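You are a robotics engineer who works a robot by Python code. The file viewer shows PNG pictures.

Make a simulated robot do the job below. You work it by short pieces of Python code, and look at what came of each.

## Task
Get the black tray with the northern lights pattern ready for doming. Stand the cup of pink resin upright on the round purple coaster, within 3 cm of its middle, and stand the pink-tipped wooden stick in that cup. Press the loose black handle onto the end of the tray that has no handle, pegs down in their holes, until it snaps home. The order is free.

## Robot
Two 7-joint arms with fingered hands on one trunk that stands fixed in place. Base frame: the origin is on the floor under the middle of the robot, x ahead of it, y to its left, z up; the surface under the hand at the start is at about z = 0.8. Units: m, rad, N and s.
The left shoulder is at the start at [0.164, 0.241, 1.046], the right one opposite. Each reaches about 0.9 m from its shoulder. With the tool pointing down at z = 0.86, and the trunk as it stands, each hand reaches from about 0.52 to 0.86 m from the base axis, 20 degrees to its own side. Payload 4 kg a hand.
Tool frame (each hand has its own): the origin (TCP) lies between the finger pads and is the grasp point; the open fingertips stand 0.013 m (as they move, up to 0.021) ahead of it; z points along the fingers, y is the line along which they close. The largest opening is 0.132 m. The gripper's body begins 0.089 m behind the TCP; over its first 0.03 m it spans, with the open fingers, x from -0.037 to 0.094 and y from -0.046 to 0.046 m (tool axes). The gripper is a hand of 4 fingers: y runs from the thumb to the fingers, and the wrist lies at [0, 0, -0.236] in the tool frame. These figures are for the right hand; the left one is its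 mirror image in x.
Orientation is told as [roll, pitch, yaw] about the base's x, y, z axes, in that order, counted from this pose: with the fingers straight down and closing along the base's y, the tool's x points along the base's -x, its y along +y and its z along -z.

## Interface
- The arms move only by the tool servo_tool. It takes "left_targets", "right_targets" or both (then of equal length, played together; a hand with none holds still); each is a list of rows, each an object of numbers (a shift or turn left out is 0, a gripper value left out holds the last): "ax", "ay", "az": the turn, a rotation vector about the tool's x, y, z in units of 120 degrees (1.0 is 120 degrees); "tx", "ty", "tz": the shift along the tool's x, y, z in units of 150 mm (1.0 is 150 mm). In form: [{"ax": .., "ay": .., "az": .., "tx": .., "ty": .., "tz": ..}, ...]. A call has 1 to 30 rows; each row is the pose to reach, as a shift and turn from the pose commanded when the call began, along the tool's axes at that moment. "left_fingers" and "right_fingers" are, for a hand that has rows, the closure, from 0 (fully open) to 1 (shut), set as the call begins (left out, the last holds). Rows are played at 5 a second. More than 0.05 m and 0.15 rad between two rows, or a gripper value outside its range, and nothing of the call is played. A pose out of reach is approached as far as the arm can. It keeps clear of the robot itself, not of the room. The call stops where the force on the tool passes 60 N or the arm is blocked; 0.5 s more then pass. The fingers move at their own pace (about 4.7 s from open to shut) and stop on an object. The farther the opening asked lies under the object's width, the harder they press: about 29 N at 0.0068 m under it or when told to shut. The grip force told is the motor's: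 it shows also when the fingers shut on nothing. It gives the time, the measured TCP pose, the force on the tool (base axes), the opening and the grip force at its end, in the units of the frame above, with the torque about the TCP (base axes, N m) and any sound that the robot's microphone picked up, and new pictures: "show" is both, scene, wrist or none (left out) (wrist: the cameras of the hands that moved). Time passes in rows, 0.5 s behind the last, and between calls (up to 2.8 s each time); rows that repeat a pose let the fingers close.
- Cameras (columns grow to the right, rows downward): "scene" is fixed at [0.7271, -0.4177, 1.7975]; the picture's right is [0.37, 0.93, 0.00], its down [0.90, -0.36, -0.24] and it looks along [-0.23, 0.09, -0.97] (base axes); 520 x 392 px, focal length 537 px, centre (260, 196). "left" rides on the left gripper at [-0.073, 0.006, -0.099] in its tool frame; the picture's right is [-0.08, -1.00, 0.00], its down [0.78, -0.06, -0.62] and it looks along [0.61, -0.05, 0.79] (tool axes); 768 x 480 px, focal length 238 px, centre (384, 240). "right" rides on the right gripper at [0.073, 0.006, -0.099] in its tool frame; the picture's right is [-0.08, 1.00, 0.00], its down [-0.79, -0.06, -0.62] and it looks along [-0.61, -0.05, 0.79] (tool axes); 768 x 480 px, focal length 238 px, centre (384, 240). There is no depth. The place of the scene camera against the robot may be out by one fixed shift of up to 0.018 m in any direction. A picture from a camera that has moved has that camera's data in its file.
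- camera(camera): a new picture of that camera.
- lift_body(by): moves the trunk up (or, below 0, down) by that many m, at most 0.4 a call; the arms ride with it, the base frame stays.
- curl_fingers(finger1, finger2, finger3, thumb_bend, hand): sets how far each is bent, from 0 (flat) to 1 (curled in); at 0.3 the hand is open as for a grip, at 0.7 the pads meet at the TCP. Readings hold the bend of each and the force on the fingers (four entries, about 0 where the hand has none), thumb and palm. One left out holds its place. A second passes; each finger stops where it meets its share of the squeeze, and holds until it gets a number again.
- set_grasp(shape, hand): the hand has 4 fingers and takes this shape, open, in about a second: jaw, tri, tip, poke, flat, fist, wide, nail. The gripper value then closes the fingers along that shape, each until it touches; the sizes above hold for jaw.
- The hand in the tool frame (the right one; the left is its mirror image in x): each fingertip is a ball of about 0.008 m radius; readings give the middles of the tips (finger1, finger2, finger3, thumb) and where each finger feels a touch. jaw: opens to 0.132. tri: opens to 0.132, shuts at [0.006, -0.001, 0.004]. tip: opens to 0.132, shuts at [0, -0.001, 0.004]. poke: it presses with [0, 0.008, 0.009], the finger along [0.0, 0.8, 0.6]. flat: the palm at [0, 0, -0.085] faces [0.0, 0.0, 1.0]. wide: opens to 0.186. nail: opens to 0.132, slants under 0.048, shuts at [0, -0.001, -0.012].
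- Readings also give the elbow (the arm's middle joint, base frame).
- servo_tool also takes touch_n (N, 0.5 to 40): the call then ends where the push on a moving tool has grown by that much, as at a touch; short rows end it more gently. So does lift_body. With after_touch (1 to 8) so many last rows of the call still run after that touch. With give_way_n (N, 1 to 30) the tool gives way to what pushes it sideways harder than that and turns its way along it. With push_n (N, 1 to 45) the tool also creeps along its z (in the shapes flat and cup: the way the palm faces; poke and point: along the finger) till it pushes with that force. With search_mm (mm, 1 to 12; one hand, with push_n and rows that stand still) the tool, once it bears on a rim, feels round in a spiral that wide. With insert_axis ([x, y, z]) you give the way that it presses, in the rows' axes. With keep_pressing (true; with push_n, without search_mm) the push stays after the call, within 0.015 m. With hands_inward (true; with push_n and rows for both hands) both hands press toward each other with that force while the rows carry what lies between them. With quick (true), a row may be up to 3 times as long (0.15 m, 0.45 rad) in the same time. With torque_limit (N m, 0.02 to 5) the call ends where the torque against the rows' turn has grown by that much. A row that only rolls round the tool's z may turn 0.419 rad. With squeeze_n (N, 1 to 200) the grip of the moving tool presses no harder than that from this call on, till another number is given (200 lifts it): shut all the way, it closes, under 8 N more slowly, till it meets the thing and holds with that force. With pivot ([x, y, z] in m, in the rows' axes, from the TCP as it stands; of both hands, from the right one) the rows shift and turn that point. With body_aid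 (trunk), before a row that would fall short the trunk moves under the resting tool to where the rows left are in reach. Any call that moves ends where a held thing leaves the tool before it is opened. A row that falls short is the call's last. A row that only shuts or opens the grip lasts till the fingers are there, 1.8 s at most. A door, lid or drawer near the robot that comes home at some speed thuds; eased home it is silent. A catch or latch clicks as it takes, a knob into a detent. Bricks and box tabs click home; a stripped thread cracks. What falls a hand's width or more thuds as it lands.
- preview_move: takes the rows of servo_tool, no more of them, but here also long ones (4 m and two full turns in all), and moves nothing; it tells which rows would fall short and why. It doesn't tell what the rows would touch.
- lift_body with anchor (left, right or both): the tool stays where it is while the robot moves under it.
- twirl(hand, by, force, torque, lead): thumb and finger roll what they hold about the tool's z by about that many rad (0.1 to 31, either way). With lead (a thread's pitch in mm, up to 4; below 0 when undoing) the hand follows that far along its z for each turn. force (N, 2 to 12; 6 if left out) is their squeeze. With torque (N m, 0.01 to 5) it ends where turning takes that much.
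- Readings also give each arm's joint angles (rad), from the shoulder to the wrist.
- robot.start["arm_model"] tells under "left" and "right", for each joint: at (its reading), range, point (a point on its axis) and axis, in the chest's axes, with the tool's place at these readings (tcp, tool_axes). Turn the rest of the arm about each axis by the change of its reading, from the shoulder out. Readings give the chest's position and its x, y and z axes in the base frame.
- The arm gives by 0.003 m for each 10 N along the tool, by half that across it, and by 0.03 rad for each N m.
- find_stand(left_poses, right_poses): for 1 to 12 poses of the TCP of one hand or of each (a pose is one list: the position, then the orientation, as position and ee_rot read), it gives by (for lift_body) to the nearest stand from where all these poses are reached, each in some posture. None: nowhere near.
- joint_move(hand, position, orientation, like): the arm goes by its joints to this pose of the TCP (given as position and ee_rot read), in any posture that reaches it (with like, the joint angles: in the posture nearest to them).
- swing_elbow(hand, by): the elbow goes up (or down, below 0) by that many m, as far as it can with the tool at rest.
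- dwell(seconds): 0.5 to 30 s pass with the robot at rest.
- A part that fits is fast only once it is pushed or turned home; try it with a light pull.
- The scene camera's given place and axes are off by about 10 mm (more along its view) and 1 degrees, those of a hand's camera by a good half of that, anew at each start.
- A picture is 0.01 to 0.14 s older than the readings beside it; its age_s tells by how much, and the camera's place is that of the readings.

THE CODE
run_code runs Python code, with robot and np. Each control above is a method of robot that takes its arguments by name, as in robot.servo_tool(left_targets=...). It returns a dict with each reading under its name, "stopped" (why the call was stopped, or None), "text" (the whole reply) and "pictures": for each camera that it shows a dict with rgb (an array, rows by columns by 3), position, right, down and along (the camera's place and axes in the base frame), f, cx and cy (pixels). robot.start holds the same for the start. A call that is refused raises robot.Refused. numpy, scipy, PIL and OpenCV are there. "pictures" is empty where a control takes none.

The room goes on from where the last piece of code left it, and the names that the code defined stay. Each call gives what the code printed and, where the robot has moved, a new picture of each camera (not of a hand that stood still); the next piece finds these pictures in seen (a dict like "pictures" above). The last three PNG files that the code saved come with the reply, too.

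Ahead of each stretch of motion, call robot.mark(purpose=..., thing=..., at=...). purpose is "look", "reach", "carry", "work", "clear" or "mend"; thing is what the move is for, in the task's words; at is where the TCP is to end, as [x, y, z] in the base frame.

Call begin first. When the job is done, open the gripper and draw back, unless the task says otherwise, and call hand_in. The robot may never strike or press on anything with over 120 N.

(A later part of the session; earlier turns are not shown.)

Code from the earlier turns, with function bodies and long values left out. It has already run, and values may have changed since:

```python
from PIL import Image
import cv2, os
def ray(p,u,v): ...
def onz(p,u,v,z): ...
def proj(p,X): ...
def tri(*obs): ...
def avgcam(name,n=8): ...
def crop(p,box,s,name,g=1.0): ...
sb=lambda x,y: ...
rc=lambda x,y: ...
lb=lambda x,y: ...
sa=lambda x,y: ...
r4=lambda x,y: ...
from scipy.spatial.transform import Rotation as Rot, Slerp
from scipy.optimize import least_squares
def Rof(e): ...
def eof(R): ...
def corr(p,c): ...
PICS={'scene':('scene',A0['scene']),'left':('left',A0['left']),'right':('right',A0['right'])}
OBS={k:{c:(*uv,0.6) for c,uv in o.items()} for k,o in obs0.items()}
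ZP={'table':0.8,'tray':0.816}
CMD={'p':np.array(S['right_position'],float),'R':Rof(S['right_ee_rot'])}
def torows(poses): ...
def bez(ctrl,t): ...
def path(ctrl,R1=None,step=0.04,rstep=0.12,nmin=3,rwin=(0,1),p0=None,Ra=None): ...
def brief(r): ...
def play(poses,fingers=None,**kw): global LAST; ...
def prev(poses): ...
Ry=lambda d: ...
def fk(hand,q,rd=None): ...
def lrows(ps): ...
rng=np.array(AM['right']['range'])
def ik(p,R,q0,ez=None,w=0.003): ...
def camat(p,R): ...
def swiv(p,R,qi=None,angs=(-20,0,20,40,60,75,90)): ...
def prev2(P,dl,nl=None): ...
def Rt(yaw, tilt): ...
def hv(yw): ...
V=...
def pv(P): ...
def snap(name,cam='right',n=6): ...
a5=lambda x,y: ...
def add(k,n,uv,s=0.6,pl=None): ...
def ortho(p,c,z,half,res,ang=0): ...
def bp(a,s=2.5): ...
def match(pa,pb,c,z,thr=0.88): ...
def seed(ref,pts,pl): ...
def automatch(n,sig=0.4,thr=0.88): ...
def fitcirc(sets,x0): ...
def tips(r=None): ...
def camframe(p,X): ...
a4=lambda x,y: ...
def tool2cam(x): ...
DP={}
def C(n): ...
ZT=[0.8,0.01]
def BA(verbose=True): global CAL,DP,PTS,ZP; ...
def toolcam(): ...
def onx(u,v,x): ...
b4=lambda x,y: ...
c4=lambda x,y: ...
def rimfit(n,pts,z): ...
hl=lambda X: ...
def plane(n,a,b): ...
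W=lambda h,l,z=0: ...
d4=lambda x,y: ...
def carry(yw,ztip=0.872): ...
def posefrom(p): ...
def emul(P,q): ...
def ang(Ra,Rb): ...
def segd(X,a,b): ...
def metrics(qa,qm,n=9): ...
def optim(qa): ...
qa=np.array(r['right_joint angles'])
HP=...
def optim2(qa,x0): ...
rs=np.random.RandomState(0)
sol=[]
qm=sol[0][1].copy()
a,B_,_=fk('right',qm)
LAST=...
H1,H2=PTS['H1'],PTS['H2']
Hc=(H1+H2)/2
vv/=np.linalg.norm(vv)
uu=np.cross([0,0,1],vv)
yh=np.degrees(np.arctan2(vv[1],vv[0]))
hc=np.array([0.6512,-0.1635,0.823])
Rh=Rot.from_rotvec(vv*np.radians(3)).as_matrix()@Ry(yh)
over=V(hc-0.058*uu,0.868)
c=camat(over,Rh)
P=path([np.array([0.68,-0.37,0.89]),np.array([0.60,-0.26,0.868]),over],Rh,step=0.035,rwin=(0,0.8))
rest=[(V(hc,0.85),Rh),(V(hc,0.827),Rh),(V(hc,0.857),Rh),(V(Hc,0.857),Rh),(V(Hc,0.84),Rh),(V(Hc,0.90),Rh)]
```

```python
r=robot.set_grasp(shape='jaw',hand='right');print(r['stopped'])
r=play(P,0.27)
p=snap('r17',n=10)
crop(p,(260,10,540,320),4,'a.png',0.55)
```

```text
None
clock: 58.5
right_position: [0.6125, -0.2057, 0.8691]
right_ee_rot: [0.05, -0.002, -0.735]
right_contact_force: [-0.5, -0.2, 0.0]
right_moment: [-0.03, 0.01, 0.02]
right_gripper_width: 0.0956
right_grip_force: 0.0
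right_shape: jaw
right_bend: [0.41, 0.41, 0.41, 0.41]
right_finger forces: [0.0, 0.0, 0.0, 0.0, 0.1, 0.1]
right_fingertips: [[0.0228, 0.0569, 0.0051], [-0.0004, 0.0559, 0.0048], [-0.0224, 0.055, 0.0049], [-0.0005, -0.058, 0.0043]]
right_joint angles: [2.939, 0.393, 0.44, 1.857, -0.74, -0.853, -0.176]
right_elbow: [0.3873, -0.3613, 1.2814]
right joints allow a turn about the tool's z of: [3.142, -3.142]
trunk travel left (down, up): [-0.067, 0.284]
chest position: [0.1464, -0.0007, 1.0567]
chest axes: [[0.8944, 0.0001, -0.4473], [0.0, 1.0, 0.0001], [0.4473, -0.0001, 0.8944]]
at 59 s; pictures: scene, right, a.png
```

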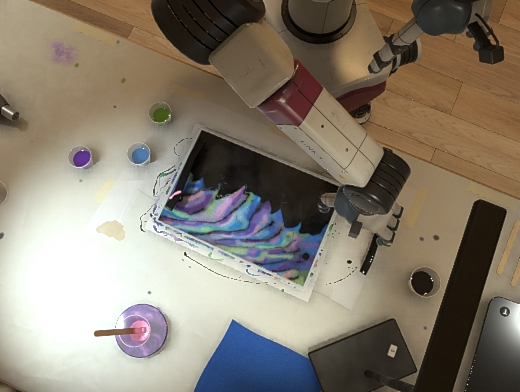

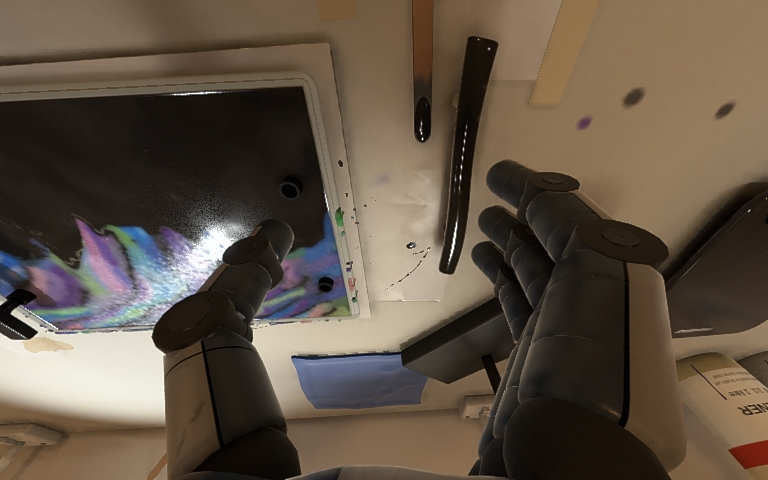

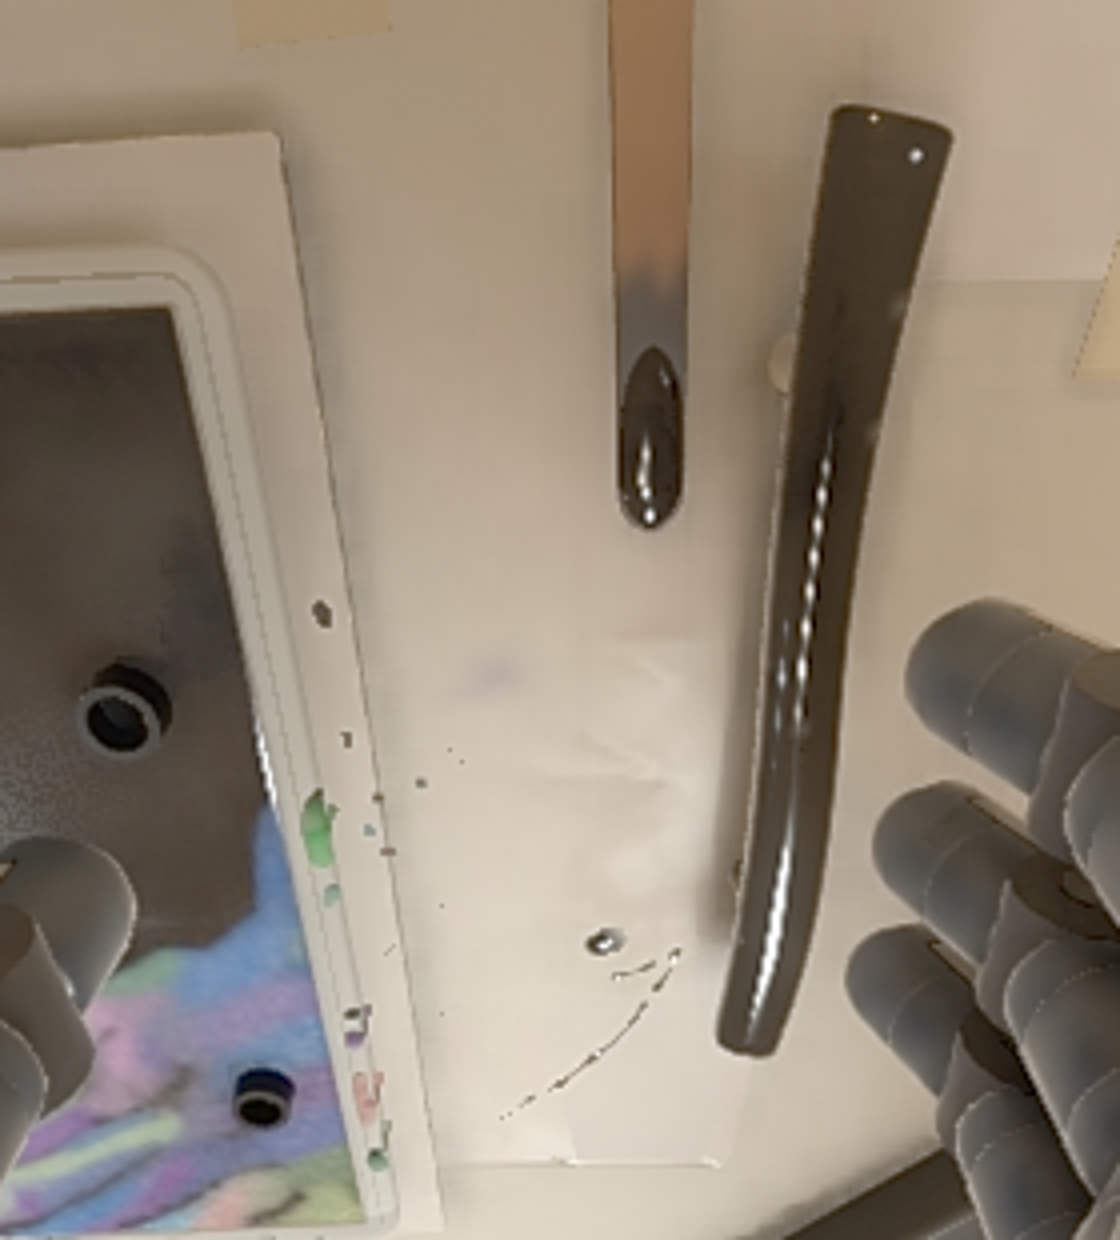

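```python
e4=lambda x,y:(260+x/4,10+y/4)
add('H1','r17',e4(117,721),0.3);add('H2','r17',e4(261.5,1108),0.3);add('C2','r17',e4(171,308));add('C4','r17',e4(368,1222));add('blob','r17',e4(605,942));add('pd','r17',(584.5,123.5));add('grd','r17',(634,97));add('peak','r17',(75,213))
BA(False);automatch('r17',thr=0.9);BA()
print(PTS['H1'],PTS['H2'],np.linalg.norm(PTS['H1']-PTS['H2']))
def montage(items,name,g=0.5):
    ims=[]
    for p,box,s in items:
        crop(p,box,s,'tmp.jpg',g);ims.append(Image.open('tmp.jpg').copy())
    M=Image.new('RGB',(sum(i.width for i in ims),max(i.height for i in ims)));x=0
    for i in ims: M.paste(i,(x,0));x+=i.width
    M.save(name)
p=PICS['r17'][1]
montage([(p,(275,173,305,205),14),(p,(310,270,340,302),14),(p,(445,85,475,117),14),(p,(432,214,462,246),14)],'a.png')
def uv_(X): return np.array([(X-hc)@vv,(X-hc)@uu,X[2]])
ims=[]
for n in ['r17','scene']:
    a,_=ortho(C(n),hc,0.824,0.09,0.00012,np.radians(yh));ims.append(a[550:950])
a=np.vstack(ims);a=(255*(np.clip(a,0,255)/255)**0.55).astype(np.uint8).copy()
for y in (200,600):
    cv2.line(a,(0,y),(1500,y),(255,0,0),1)
    for x in range(-8,9): cv2.line(a,(int(750+x*0.01/0.00012),y-8),(int(750+x*0.01/0.00012),y+8),(255,0,0),1)
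Image.fromarray(a).save('b.png')
def side(n,u0):
    g=np.arange(-750,751)*0.00012;zz=0.84-np.arange(400)*0.00012;Vg,Z=np.meshgrid(g,zz)
    Wd=(hc+u0*uu)[None,None]+Vg[...,None]*vv;Wd[...,2]=Z
    uv=proj(C(n),Wd.reshape(-1,3)).reshape(400,1501,2).astype(np.float32)-0.5
    a=cv2.remap(PICS[n][1]['rgb'].astype(np.float32),uv[...,0],uv[...,1],cv2.INTER_CUBIC);a=(255*(np.clip(a,0,255)/255)**0.55).astype(np.uint8).copy()
    for z in [0.80,0.81,0.82,0.83]: cv2.line(a,(0,int((0.84-z)/0.00012)),(1500,int((0.84-z)/0.00012)),(255,0,0),1)
    for x in range(-8,9): cv2.line(a,(int(750+x*0.01/0.00012),325),(int(750+x*0.01/0.00012),341),(255,0,0),1)
    print(n,'elev',np.degrees(np.arctan2(C(n)['position'][2]-0.823,abs((C(n)['position']-hc)@uu))))
    return a
Image.fromarray(np.vstack([side('r1',0),side('r2',0),side('r17',0)])).save('c.png')
```

```text
r17 matches 18
{'scene': array([-0.0107,  0.0019, -0.0167, -0.006 , -0.0058, -0.0066]), 'left': array([ 0.0037,  0.0012, -0.0034,  0.0076, -0.011 ,  0.0023]), 'right': array([ 0.0008, -0.0003,  0.0032, -0.0057, -0.0085,  0.0017])} {'table': np.float64(0.8003747985718664), 'tray': np.float64(0.815615201165268)} sd right [0.0004 0.0004 0.0006 0.0017 0.0018 0.0017 0.0009 0.0008] {'tips': 0.9, 'scene': 0.3, 'left': 0.62, 'right': 0.33, 'r1': 0.33, 'r2': 0.35, 'r3': 0.36, 'r6': 0.32, 'r10': 0.6, 'r17': 1.08}
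[ 0.5675 -0.245   0.8212] [ 0.6387 -0.3083  0.8209] 0.0952897212146668
r1 elev 31.127649065276007
r2 elev 21.99407213141569
r17 elev 68.44808033312718
at 59 s; pictures: a.png, b.png, c.png
```

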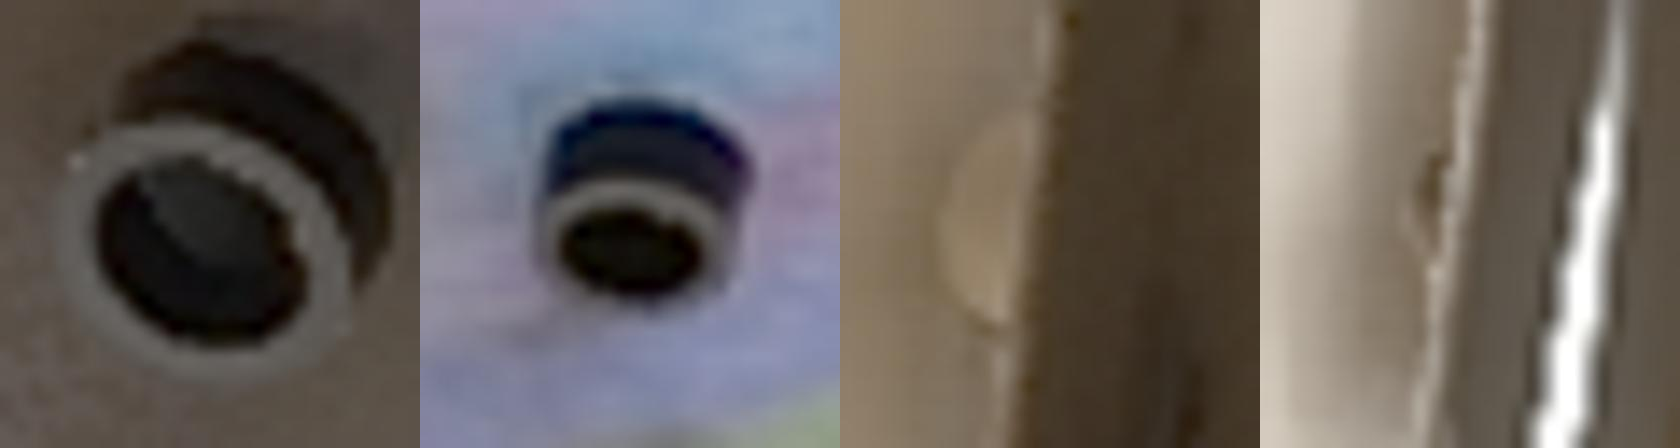

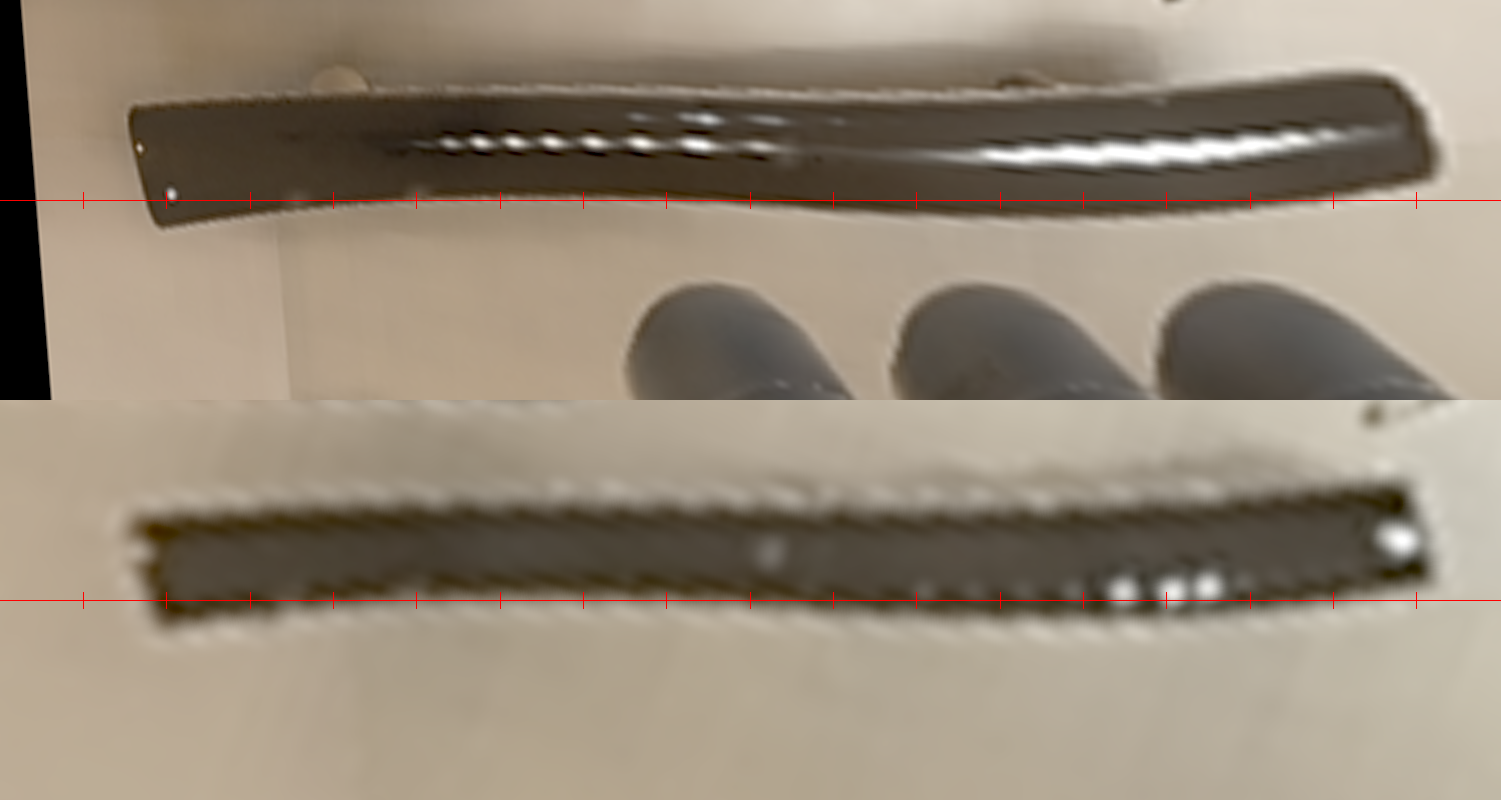

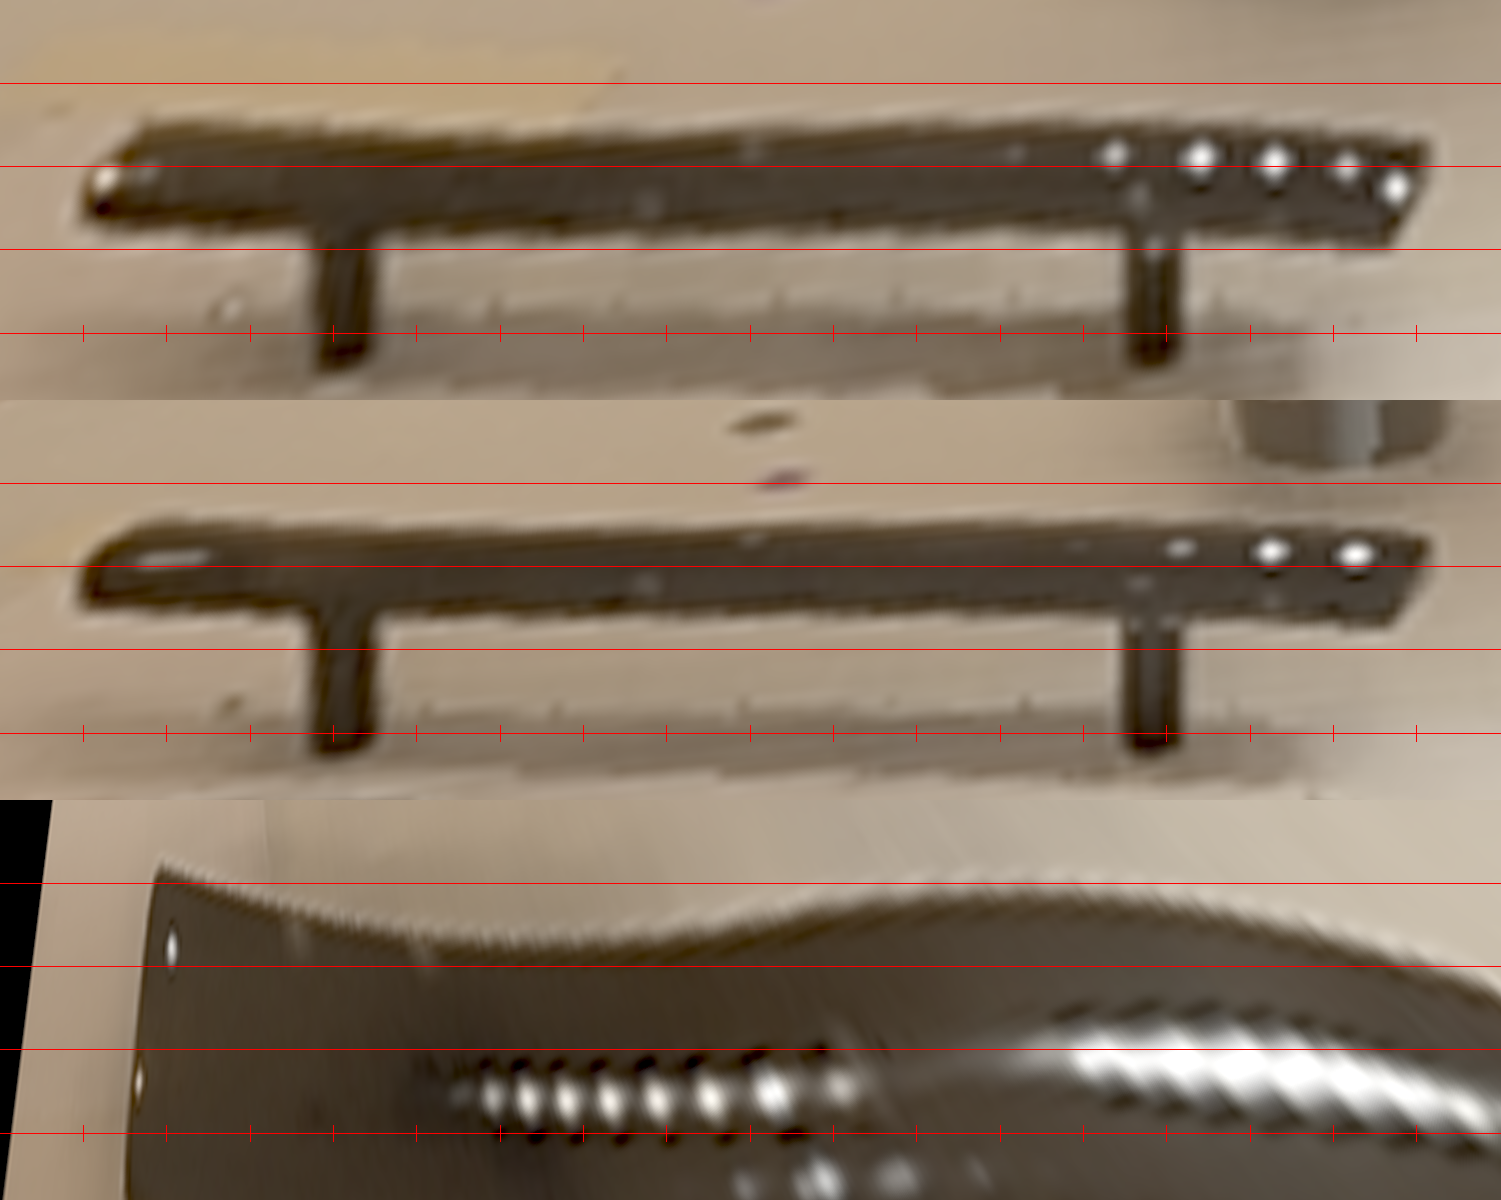

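```python
def resid(n):
    p=C(n);return {k:proj(p,PTS[k])-np.array(OBS[k][n][:2]) for k in PTS if n in OBS[k]}
print({k:v.round(1).tolist() for k,v in resid('r17').items()})
add('H1','r17',(275+203/14,173+251/14),0.3);add('H2','r17',(310+(631-420)/14,270+250/14),0.3)
for k in list(OBS):
    if ('tray' in k or k=='peak') and 'r17' in OBS[k] and np.linalg.norm(resid('r17')[k])>0.8: del OBS[k]['r17']
ZT[:]=[0.7997,0.0007]
BA();print({k:v.round(1).tolist() for k,v in resid('r17').items()});print(DP['r17'])
print(PTS['H1'],PTS['H2'],np.linalg.norm(PTS['H1']-PTS['H2']))
F1=onz(C('r17'),451.9,101.1,ZP['table']+0.0005)+0.00375*uu;F2=onz(C('r17'),442.2,228.6,ZP['table']+0.0005)+0.00375*uu
print(F1,F2,uv_(F1),uv_(F2),np.linalg.norm(F1-F2))
z=PTS['H1'][2];print('bore',np.linalg.norm(onz(C('r17'),275+96/14,173+235/14,z)-onz(C('r17'),275+308/14,173+268/14,z)))
```

```text
{'C2': [-0.2, -0.0], 'C4': [-0.1, -0.2], 'H1': [0.1, 0.1], 'H2': [-0.0, -0.0], 'peak': [0.4, 4.6], 'blob': [0.2, -0.1], 'pd': [-0.1, -0.1], 'grd': [-0.0, 0.1], 'scene_tray15': [-0.0, -0.1], 'scene_tray20': [-0.1, -0.2], 'scene_tray25': [0.0, -0.2], 'scene_tray6': [-0.0, 0.0], 'scene_tray11': [-0.1, -0.1], 'scene_tray43': [0.1, 0.1], 'r1_tray64': [0.2, 0.0], 'r1_tray65': [-0.0, 0.0], 'r1_tray73': [-0.1, -0.1], 'r1_tray74': [-0.0, 0.0], 'r1_tray82': [-0.2, -0.1], 'r1_tray83': [0.1, 0.1], 'r1_tray63': [-0.1, 0.0], 'r1_tray91': [-0.1, -0.1], 'r1_tray92': [0.1, 0.0], 'r1_tray100': [0.1, -0.1], 'scene_tray7': [-0.0, 0.1], 'scene_tray2': [-0.0, -0.0]}
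{'scene': array([-0.0112,  0.0018, -0.0166, -0.0062, -0.0052, -0.0065]), 'left': array([ 0.0039,  0.0008, -0.0032,  0.0074, -0.0113,  0.0025]), 'right': array([ 0.0008, -0.0004,  0.0034, -0.0055, -0.0086,  0.0018])} {'table': np.float64(0.7999755340477054), 'tray': np.float64(0.8153511923134078)} sd right [0.0004 0.0004 0.0006 0.0017 0.0018 0.0017 0.0006 0.0006] {'tips': 0.91, 'scene': 0.29, 'left': 0.59, 'right': 0.33, 'r1': 0.32, 'r2': 0.35, 'r3': 0.35, 'r6': 0.26, 'r10': 0.59, 'r17': 0.22}
{'C2': [-0.2, 0.0], 'C4': [-0.1, -0.2], 'H1': [0.1, 0.1], 'H2': [-0.0, -0.1], 'blob': [0.3, -0.1], 'pd': [-0.1, -0.1], 'grd': [-0.0, 0.1], 'scene_tray15': [0.0, -0.0], 'scene_tray20': [-0.0, -0.1], 'scene_tray25': [0.1, -0.1], 'scene_tray6': [0.0, 0.0], 'scene_tray11': [-0.1, -0.1], 'scene_tray43': [0.1, 0.2], 'r1_tray64': [0.2, 0.0], 'r1_tray65': [-0.0, 0.0], 'r1_tray73': [-0.1, -0.1], 'r1_tray74': [0.0, 0.0], 'r1_tray82': [-0.1, -0.1], 'r1_tray83': [0.1, 0.1], 'r1_tray63': [-0.1, 0.0], 'r1_tray91': [-0.0, -0.1], 'r1_tray92': [0.1, 0.0], 'r1_tray100': [0.1, -0.0], 'scene_tray7': [0.0, 0.1], 'scene_tray2': [-0.0, -0.0]}
[ 0.0004 -0.0002  0.0002  0.0006  0.0001  0.0008]
[ 0.5678 -0.2451  0.8211] [ 0.6387 -0.3086  0.8213] 0.09522227712252394
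[ 0.6135 -0.1371  0.8005] [ 0.6848 -0.2008  0.8005] [-0.0457 -0.0058  0.8005] [ 0.05   -0.0051  0.8005] 0.09562950074674936
bore 0.009419563408554139
at 59 s; pictures: none, as the robot has not moved
```

```python
Fc=(F1+F2)/2;yf=np.degrees(np.arctan2(*(F2-F1)[[1,0]]));print(Fc,yf)
def Rr(yaw,roll):
    v=np.array([np.cos(np.radians(yaw)),np.sin(np.radians(yaw)),0]);return Rot.from_rotvec(v*np.radians(roll)).as_matrix()@Ry(yaw)
Rk=Rr(yf+2.5,3);gk=V(Fc,0.8208)-Rk@np.array([0,-0.0005,0.0045])
robot.mark(purpose='reach',thing='loose black handle',at=gk.tolist())
P=path([V(gk,0.864),V(gk,0.85),gk],Rk,step=0.013);pv(P)
r=play(P,0.77)
p=snap('r18',n=10)
crop(p,(270,20,510,350),4,'a.png',0.55)
print(gk,tips())
```

```text
[ 0.6491 -0.169   0.8005] -41.76263378494354
9 [['every row is in reach']]
clock: 60.8
right_position: [0.6499, -0.1684, 0.8269]
right_ee_rot: [0.051, -0.003, -0.686]
right_contact_force: [0.1, -0.1, 0.6]
right_moment: [0.01, 0.0, -0.02]
right_gripper_width: 0.0321
right_grip_force: 0.1
right_shape: jaw
right_bend: [0.61, 0.61, 0.61, 0.6]
right_finger forces: [0.0, 0.1, 0.1, 0.1, 0.0, 0.1]
right_fingertips: [[0.0226, 0.0217, 0.0048], [-0.0004, 0.0234, 0.0054], [-0.0227, 0.0218, 0.0047], [0.0001, -0.0254, 0.0031]]
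right_joint angles: [2.763, 0.293, 0.499, 1.702, -0.747, -0.822, -0.195]
right_elbow: [0.428, -0.3251, 1.2497]
right joints allow a turn about the tool's z of: [2.967, -2.967]
trunk travel left (down, up): [-0.067, 0.284]
chest position: [0.1464, -0.0006, 1.0566]
chest axes: [[0.8943, 0.0, -0.4475], [0.0, 1.0, 0.0], [0.4475, 0.0, 0.8943]]
[ 0.6493 -0.1688  0.8253] [[ 0.6463 -0.1371  0.8231]
 [ 0.6652 -0.1504  0.8227]
 [ 0.6814 -0.1658  0.8234]
 [ 0.6339 -0.1879  0.8225]]
at 61 s; pictures: scene, right, a.png
```

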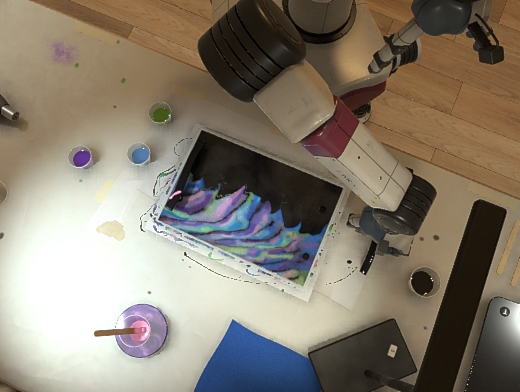

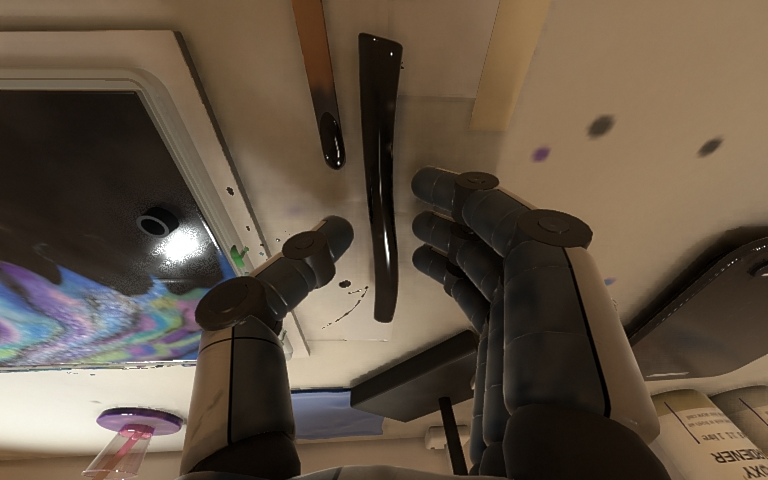

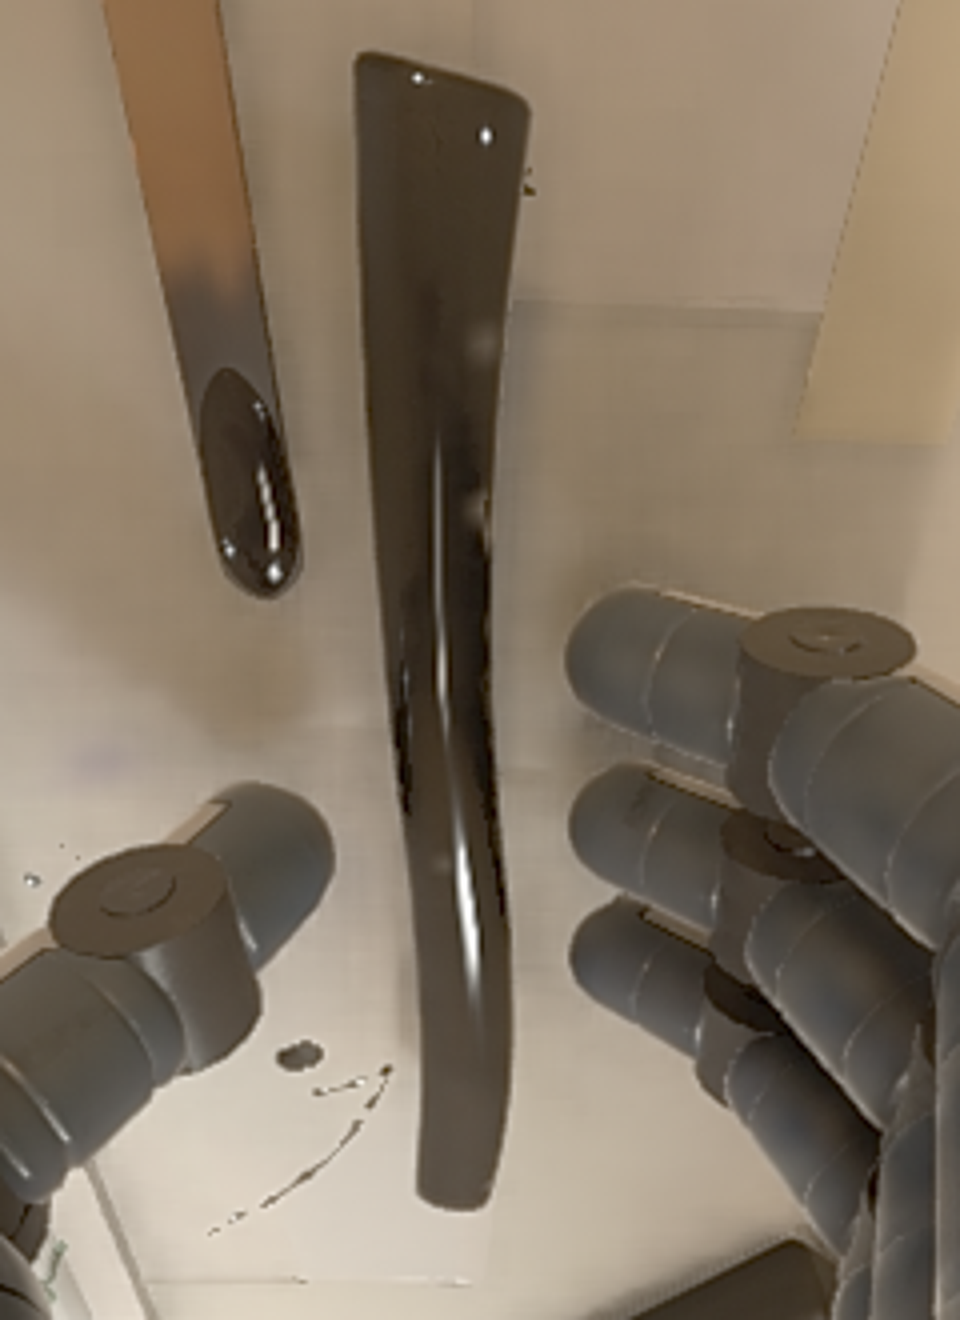

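```python
f4=lambda x,y:(270+x/4,20+y/4)
add('blob','r18',f4(299,1055));add('pd','r18',(541.5,154.5));add('grd','r18',(601,125.5));add('C2','r18',(137.5,91.5),1.0);add('H1','r18',(153.5,226),0.7)
add('spk','r18',f4(32,881),0.4,'table');add('spk','r17',e4(421,783),0.4);add('dot3','r18',(710,147.3),0.7,'table');add('dot3','r17',(725.5,110.5),0.7)
BA();print({k:v.round(1).tolist() for k,v in resid('r18').items()},DP['r18'])
print(tri((C('r17'),*e4(893,114)),(C('r18'),*f4(443,72))))
print(tri((C('r17'),*e4(745,1055)),(C('r18'),*f4(453,1208))))
t,R,o=posefrom(PICS['r18'][1]);print(t,eof(R))
def edges(p,c,z,ang_,half=0.085):
    res=0.0001;a,_=ortho(p,c,z,half,res,ang_);n=a.shape[0]//2;a=a[n-160:n+161].mean(2);return a,n
for z in [0.819,0.821,0.823]:
    out=[]
    for nme in ['r17','r18']:
        a,n=edges(C(nme),Fc,z,np.radians(yf));row=[]
        for v in [-0.06,-0.035,-0.01,0.015,0.06]:
            pr_=a[:,n+int(v/0.0001)-15:n+int(v/0.0001)+15].mean(1);g_=np.gradient(cv2.GaussianBlur(pr_[:,None],(0,0),3).ravel())
            i0=50+g_[50:150].argmin();i1=170+g_[170:270].argmax();row.append(((i0+i1)/2-160)/10);
        out.append(row)
    print(z,out,(i1-i0)/10)
```

```text
{'scene': array([-0.0117,  0.0017, -0.0169, -0.0064, -0.0047, -0.0062]), 'left': array([ 0.0037,  0.0006, -0.0033,  0.0074, -0.0112,  0.0028]), 'right': array([ 0.0007, -0.0004,  0.0035, -0.0055, -0.0082,  0.002 ])} {'table': np.float64(0.8001615056026417), 'tray': np.float64(0.8153561940135716)} sd right [0.0004 0.0004 0.0006 0.0017 0.0017 0.0016 0.0006 0.0006] {'tips': 0.9, 'scene': 0.3, 'left': 0.6, 'right': 0.33, 'r1': 0.33, 'r2': 0.35, 'r3': 0.36, 'r6': 0.27, 'r10': 0.62, 'r17': 0.25, 'r18': 0.43}
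{'C2': [-0.8, 0.2], 'H1': [0.5, 0.3], 'blob': [0.0, -0.1], 'pd': [-0.3, -0.0], 'grd': [-0.1, 0.1], 'spk': [0.1, -0.3], 'dot3': [0.2, -0.1]} [-0.0001 -0.0005  0.0005  0.0019  0.0007 -0.0007]
(array([ 0.5949, -0.1164,  0.8211]), [5.845364179331873e-05, 5.845364179337389e-05])
(array([ 0.7063, -0.2246,  0.8241]), [0.0004892870190627623, 0.0004892870190627128])
[ 0.6499 -0.1684  0.8274] [ 0.0514 -0.0048 -0.6875]
0.819 [[np.float64(2.5), np.float64(1.1), np.float64(1.15), np.float64(2.0), np.float64(0.4)], [np.float64(1.65), np.float64(0.15), np.float64(0.1), np.float64(-2.25), np.float64(-0.1)]] 15.0
0.821 [[np.float64(1.8), np.float64(0.4), np.float64(0.45), np.float64(1.4), np.float64(-0.45)], [np.float64(1.55), np.float64(0.1), np.float64(0.1), np.float64(-2.15), np.float64(-0.3)]] 14.8
0.823 [[np.float64(1.1), np.float64(-0.3), np.float64(-0.2), np.float64(0.75), np.float64(-1.3)], [np.float64(1.45), np.float64(0.05), np.float64(0.15), np.float64(-2.1), np.float64(-0.65)]] 14.7
at 61 s; pictures: none, as the robot has not moved
```

```python
gk2=CMD['p']+[0,0,-0.0012]
r=play([(gk2,Rk)]*7,1.0,squeeze_n=7.5)
p=snap('r19',n=10)
crop(p,(270,20,510,350),4,'a.png',0.55)
print(tips())
```

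```text
clock: 62.7
right_position: [0.6495, -0.1681, 0.8247]
right_ee_rot: [0.053, -0.004, -0.688]
right_contact_force: [0.5, 0.6, 0.1]
right_mean force: [0.12, 0.06, 0.5]
right_moment: [0.0, -0.01, 0.02]
right_gripper_width: 0.01
right_grip_force: 7.4
right_shape: jaw
right_bend: [0.69, 0.69, 0.68, 0.65]
right_finger forces: [2.7, 1.8, 2.6, 0.0, 7.2, 0.0]
right_fingertips: [[0.0227, 0.009, 0.0051], [-0.0006, 0.0101, 0.0046], [-0.023, 0.0109, 0.0048], [0.0003, -0.0173, 0.0033]]
right_touch: [[0.0229, 0.0035, 0.0045], [0.0003, 0.0036, 0.0051], [-0.0233, 0.0042, 0.0054], [-0.0008, -0.0093, 0.0036]]
right_joint angles: [2.759, 0.291, 0.497, 1.702, -0.747, -0.819, -0.194]
right_elbow: [0.4318, -0.3252, 1.2489]
right joints allow a turn about the tool's z of: [2.967, -2.967]
trunk travel left (down, up): [-0.067, 0.284]
chest position: [0.1465, -0.0006, 1.0565]
chest axes: [[0.8942, 0.0, -0.4478], [0.0, 1.0, 0.0], [0.4478, 0.0, 0.8942]]
[[ 0.6379 -0.1465  0.82  ]
 [ 0.6565 -0.1605  0.8206]
 [ 0.6744 -0.1741  0.8206]
 [ 0.6384 -0.1811  0.8205]]
at 63 s; pictures: scene, right, a.png
```

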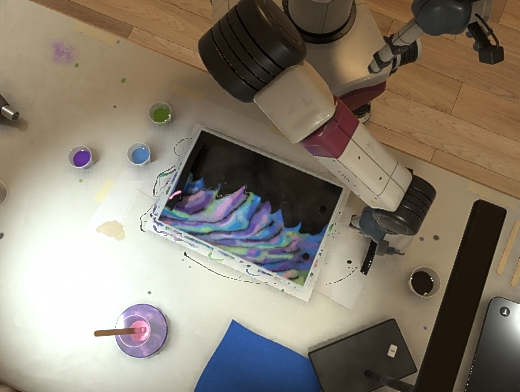

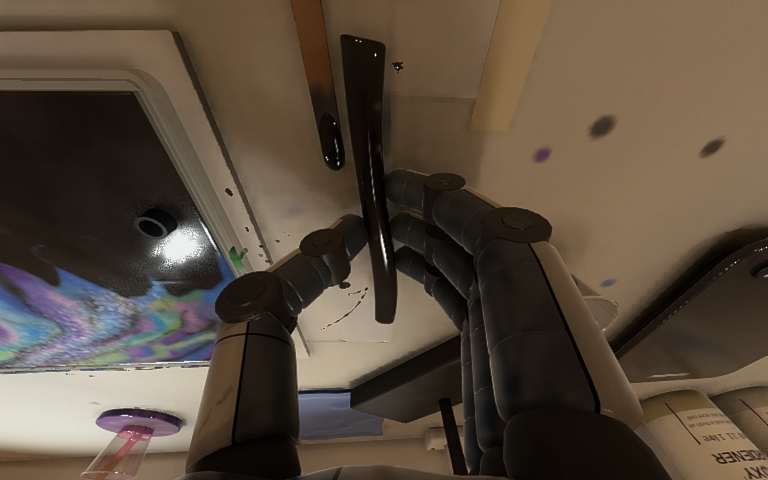

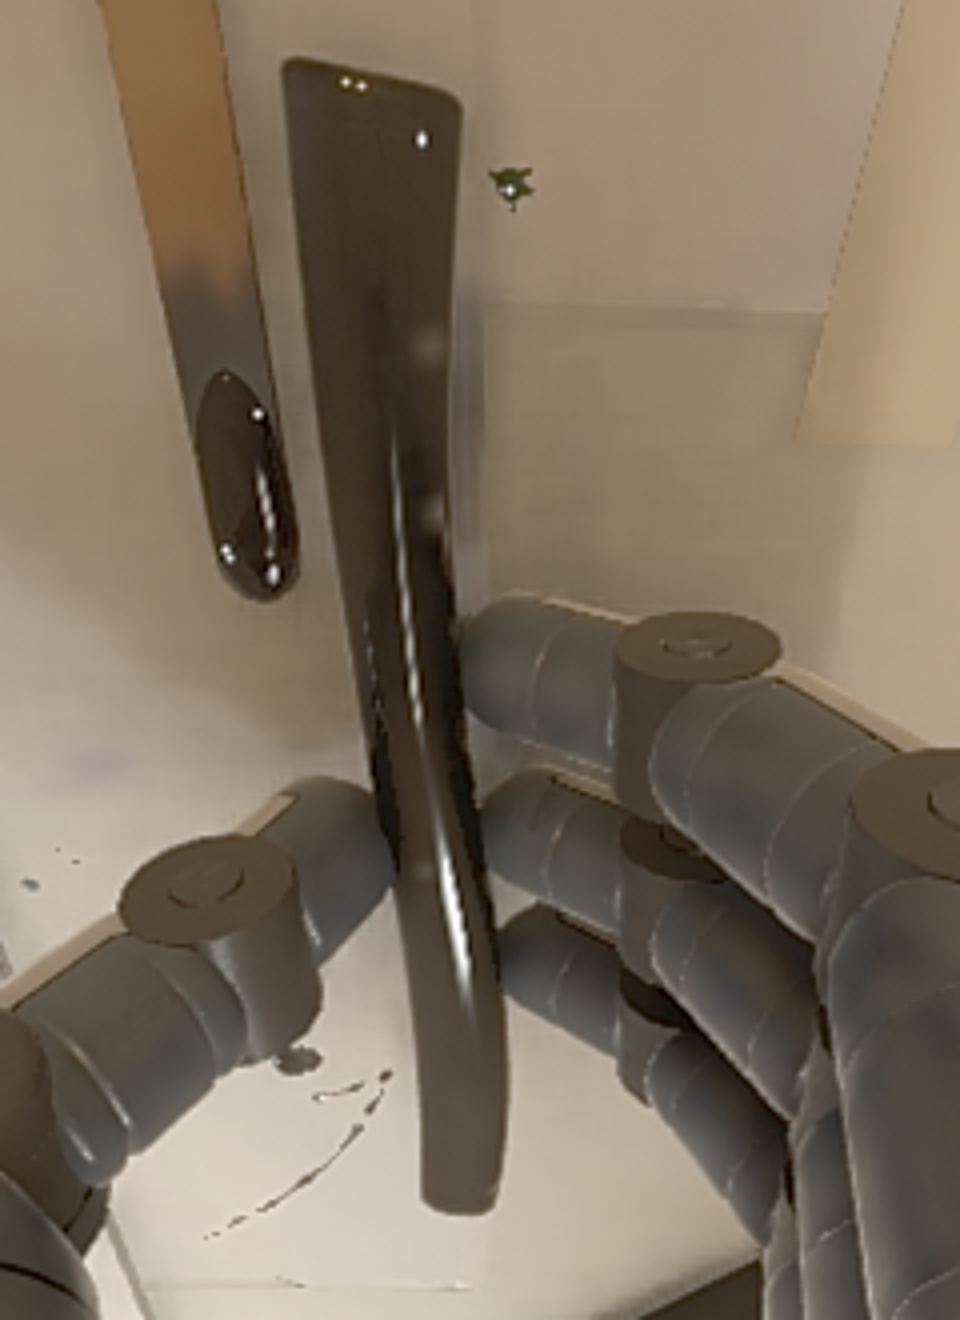

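```python
def ends(p,n_uv,f_uv,dz=0):
    return onz(p,*n_uv,0.8215+dz),onz(p,*f_uv,0.824+dz)
n0,f0=ends(C('r18'),f4(443,72),f4(453,1208))
F1=onz(C('r17'),451.9,101.1,ZP['table']+0.0005)+0.00375*uu;F2=onz(C('r17'),442.2,228.6,ZP['table']+0.0005)+0.00375*uu
print('ends',uv_(n0),uv_(f0),'feet',uv_(F1),uv_(F2))
def feet(n1,f1,dz=0):
    da=np.arctan2(*(f1-n1)[[1,0]])-np.arctan2(*(f0-n0)[[1,0]]);Rz=Rot.from_euler('z',da).as_matrix()
    return [V(n1+Rz@(F-n0),0.8002+dz) for F in (F1,F2)],np.degrees(da),np.linalg.norm((f1-n1)[:2])-np.linalg.norm((f0-n0)[:2])
DP['r19']=DP['r18']
n1,f1=ends(C('r19'),f4(372,77),f4(459,1214));(A1,A2),da,dl=feet(n1,f1);print(A1,A2,da,dl)
H1,H2=PTS['H1'],PTS['H2'];Hc=(H1+H2)/2;yh=np.degrees(np.arctan2(*(H2-H1)[[1,0]]))
ya=np.degrees(np.arctan2(*(A2-A1)[[1,0]]));Rz=Rot.from_euler('z',yh-ya,degrees=True).as_matrix()
e=V(Hc,0.8255)+Rz@(CMD['p']-(A1+A2)/2);Re=Rz@CMD['R'];print(e,yh,ya)
robot.mark(purpose='carry',thing='loose black handle',at=(e-[0,0,0.005]).tolist())
P=path([CMD['p']+[0,0,0.04],CMD['p']+[-0.008,-0.02,0.036],e+[0.006,0.012,0.012],e],Re,step=0.018,rwin=(0.2,0.9));pv(P)
print(np.array([uv_(x[0]) for x in P]))
r=play(P,squeeze_n=14)
p=snap('r20',n=10);ps=snap('s20','scene');pl_=snap('l20','left')
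crop(p,(270,20,510,350),4,'a.png',0.45)
crop(ps,(270,170,370,300),8,'b.png',0.55)
crop(pl_,(460,0,620,100),7,'c.png',0.55)
```

```text
ends [-0.0733 -0.0029  0.8215] [ 0.0827 -0.0079  0.824 ] feet [-0.0455 -0.0057  0.8007] [ 0.0501 -0.005   0.8007]
[ 0.6107 -0.1403  0.8002] [ 0.6847 -0.2009  0.8002] 2.489459646728578 -0.0012473461669259556
[ 0.605  -0.2751  0.8494] -41.90109754954428 -39.291859901087946
11 [['every row is in reach']]
[[ 0.0022 -0.0054  0.8298]
 [ 0.0028 -0.0069  0.8391]
 [ 0.0051 -0.0133  0.8496]
 [ 0.0098 -0.0262  0.856 ]
 [ 0.0155 -0.0419  0.8584]
 [ 0.0215 -0.0583  0.8589]
 [ 0.0272 -0.0742  0.8582]
 [ 0.0322 -0.0885  0.8568]
 [ 0.0364 -0.1003  0.8547]
 [ 0.0393 -0.1089  0.8522]
 [ 0.0407 -0.1137  0.8494]]
clock: 65.4
right_position: [0.6054, -0.2752, 0.849]
right_ee_rot: [0.052, 0.0, -0.733]
right_contact_force: [-0.9, 0.6, -0.5]
right_moment: [0.0, -0.02, 0.0]
right_gripper_width: 0.01
right_grip_force: 14.0
right_shape: jaw
right_bend: [0.7, 0.69, 0.69, 0.65]
right_finger forces: [4.6, 3.9, 4.0, 0.0, 12.9, 0.0]
right_fingertips: [[0.0227, 0.009, 0.0051], [-0.0006, 0.0101, 0.0046], [-0.023, 0.0109, 0.0048], [-0.0001, -0.0164, 0.0027]]
right_touch: [[0.0231, 0.0031, 0.0048], [0.0001, 0.0038, 0.0031], [-0.0239, 0.0049, 0.0051], [-0.0004, -0.0089, 0.0034]]
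right_joint angles: [2.958, 0.538, 0.333, 1.894, -0.833, -0.836, -0.264]
right_elbow: [0.3669, -0.4086, 1.268]
right joints allow a turn about the tool's z of: [3.142, -2.967]
trunk travel left (down, up): [-0.067, 0.284]
chest position: [0.1465, -0.0006, 1.0566]
chest axes: [[0.8943, 0.0, -0.4474], [0.0, 1.0, 0.0], [0.4474, 0.0, 0.8943]]
at 65 s; pictures: scene, right, a.png, b.png, c.png
```

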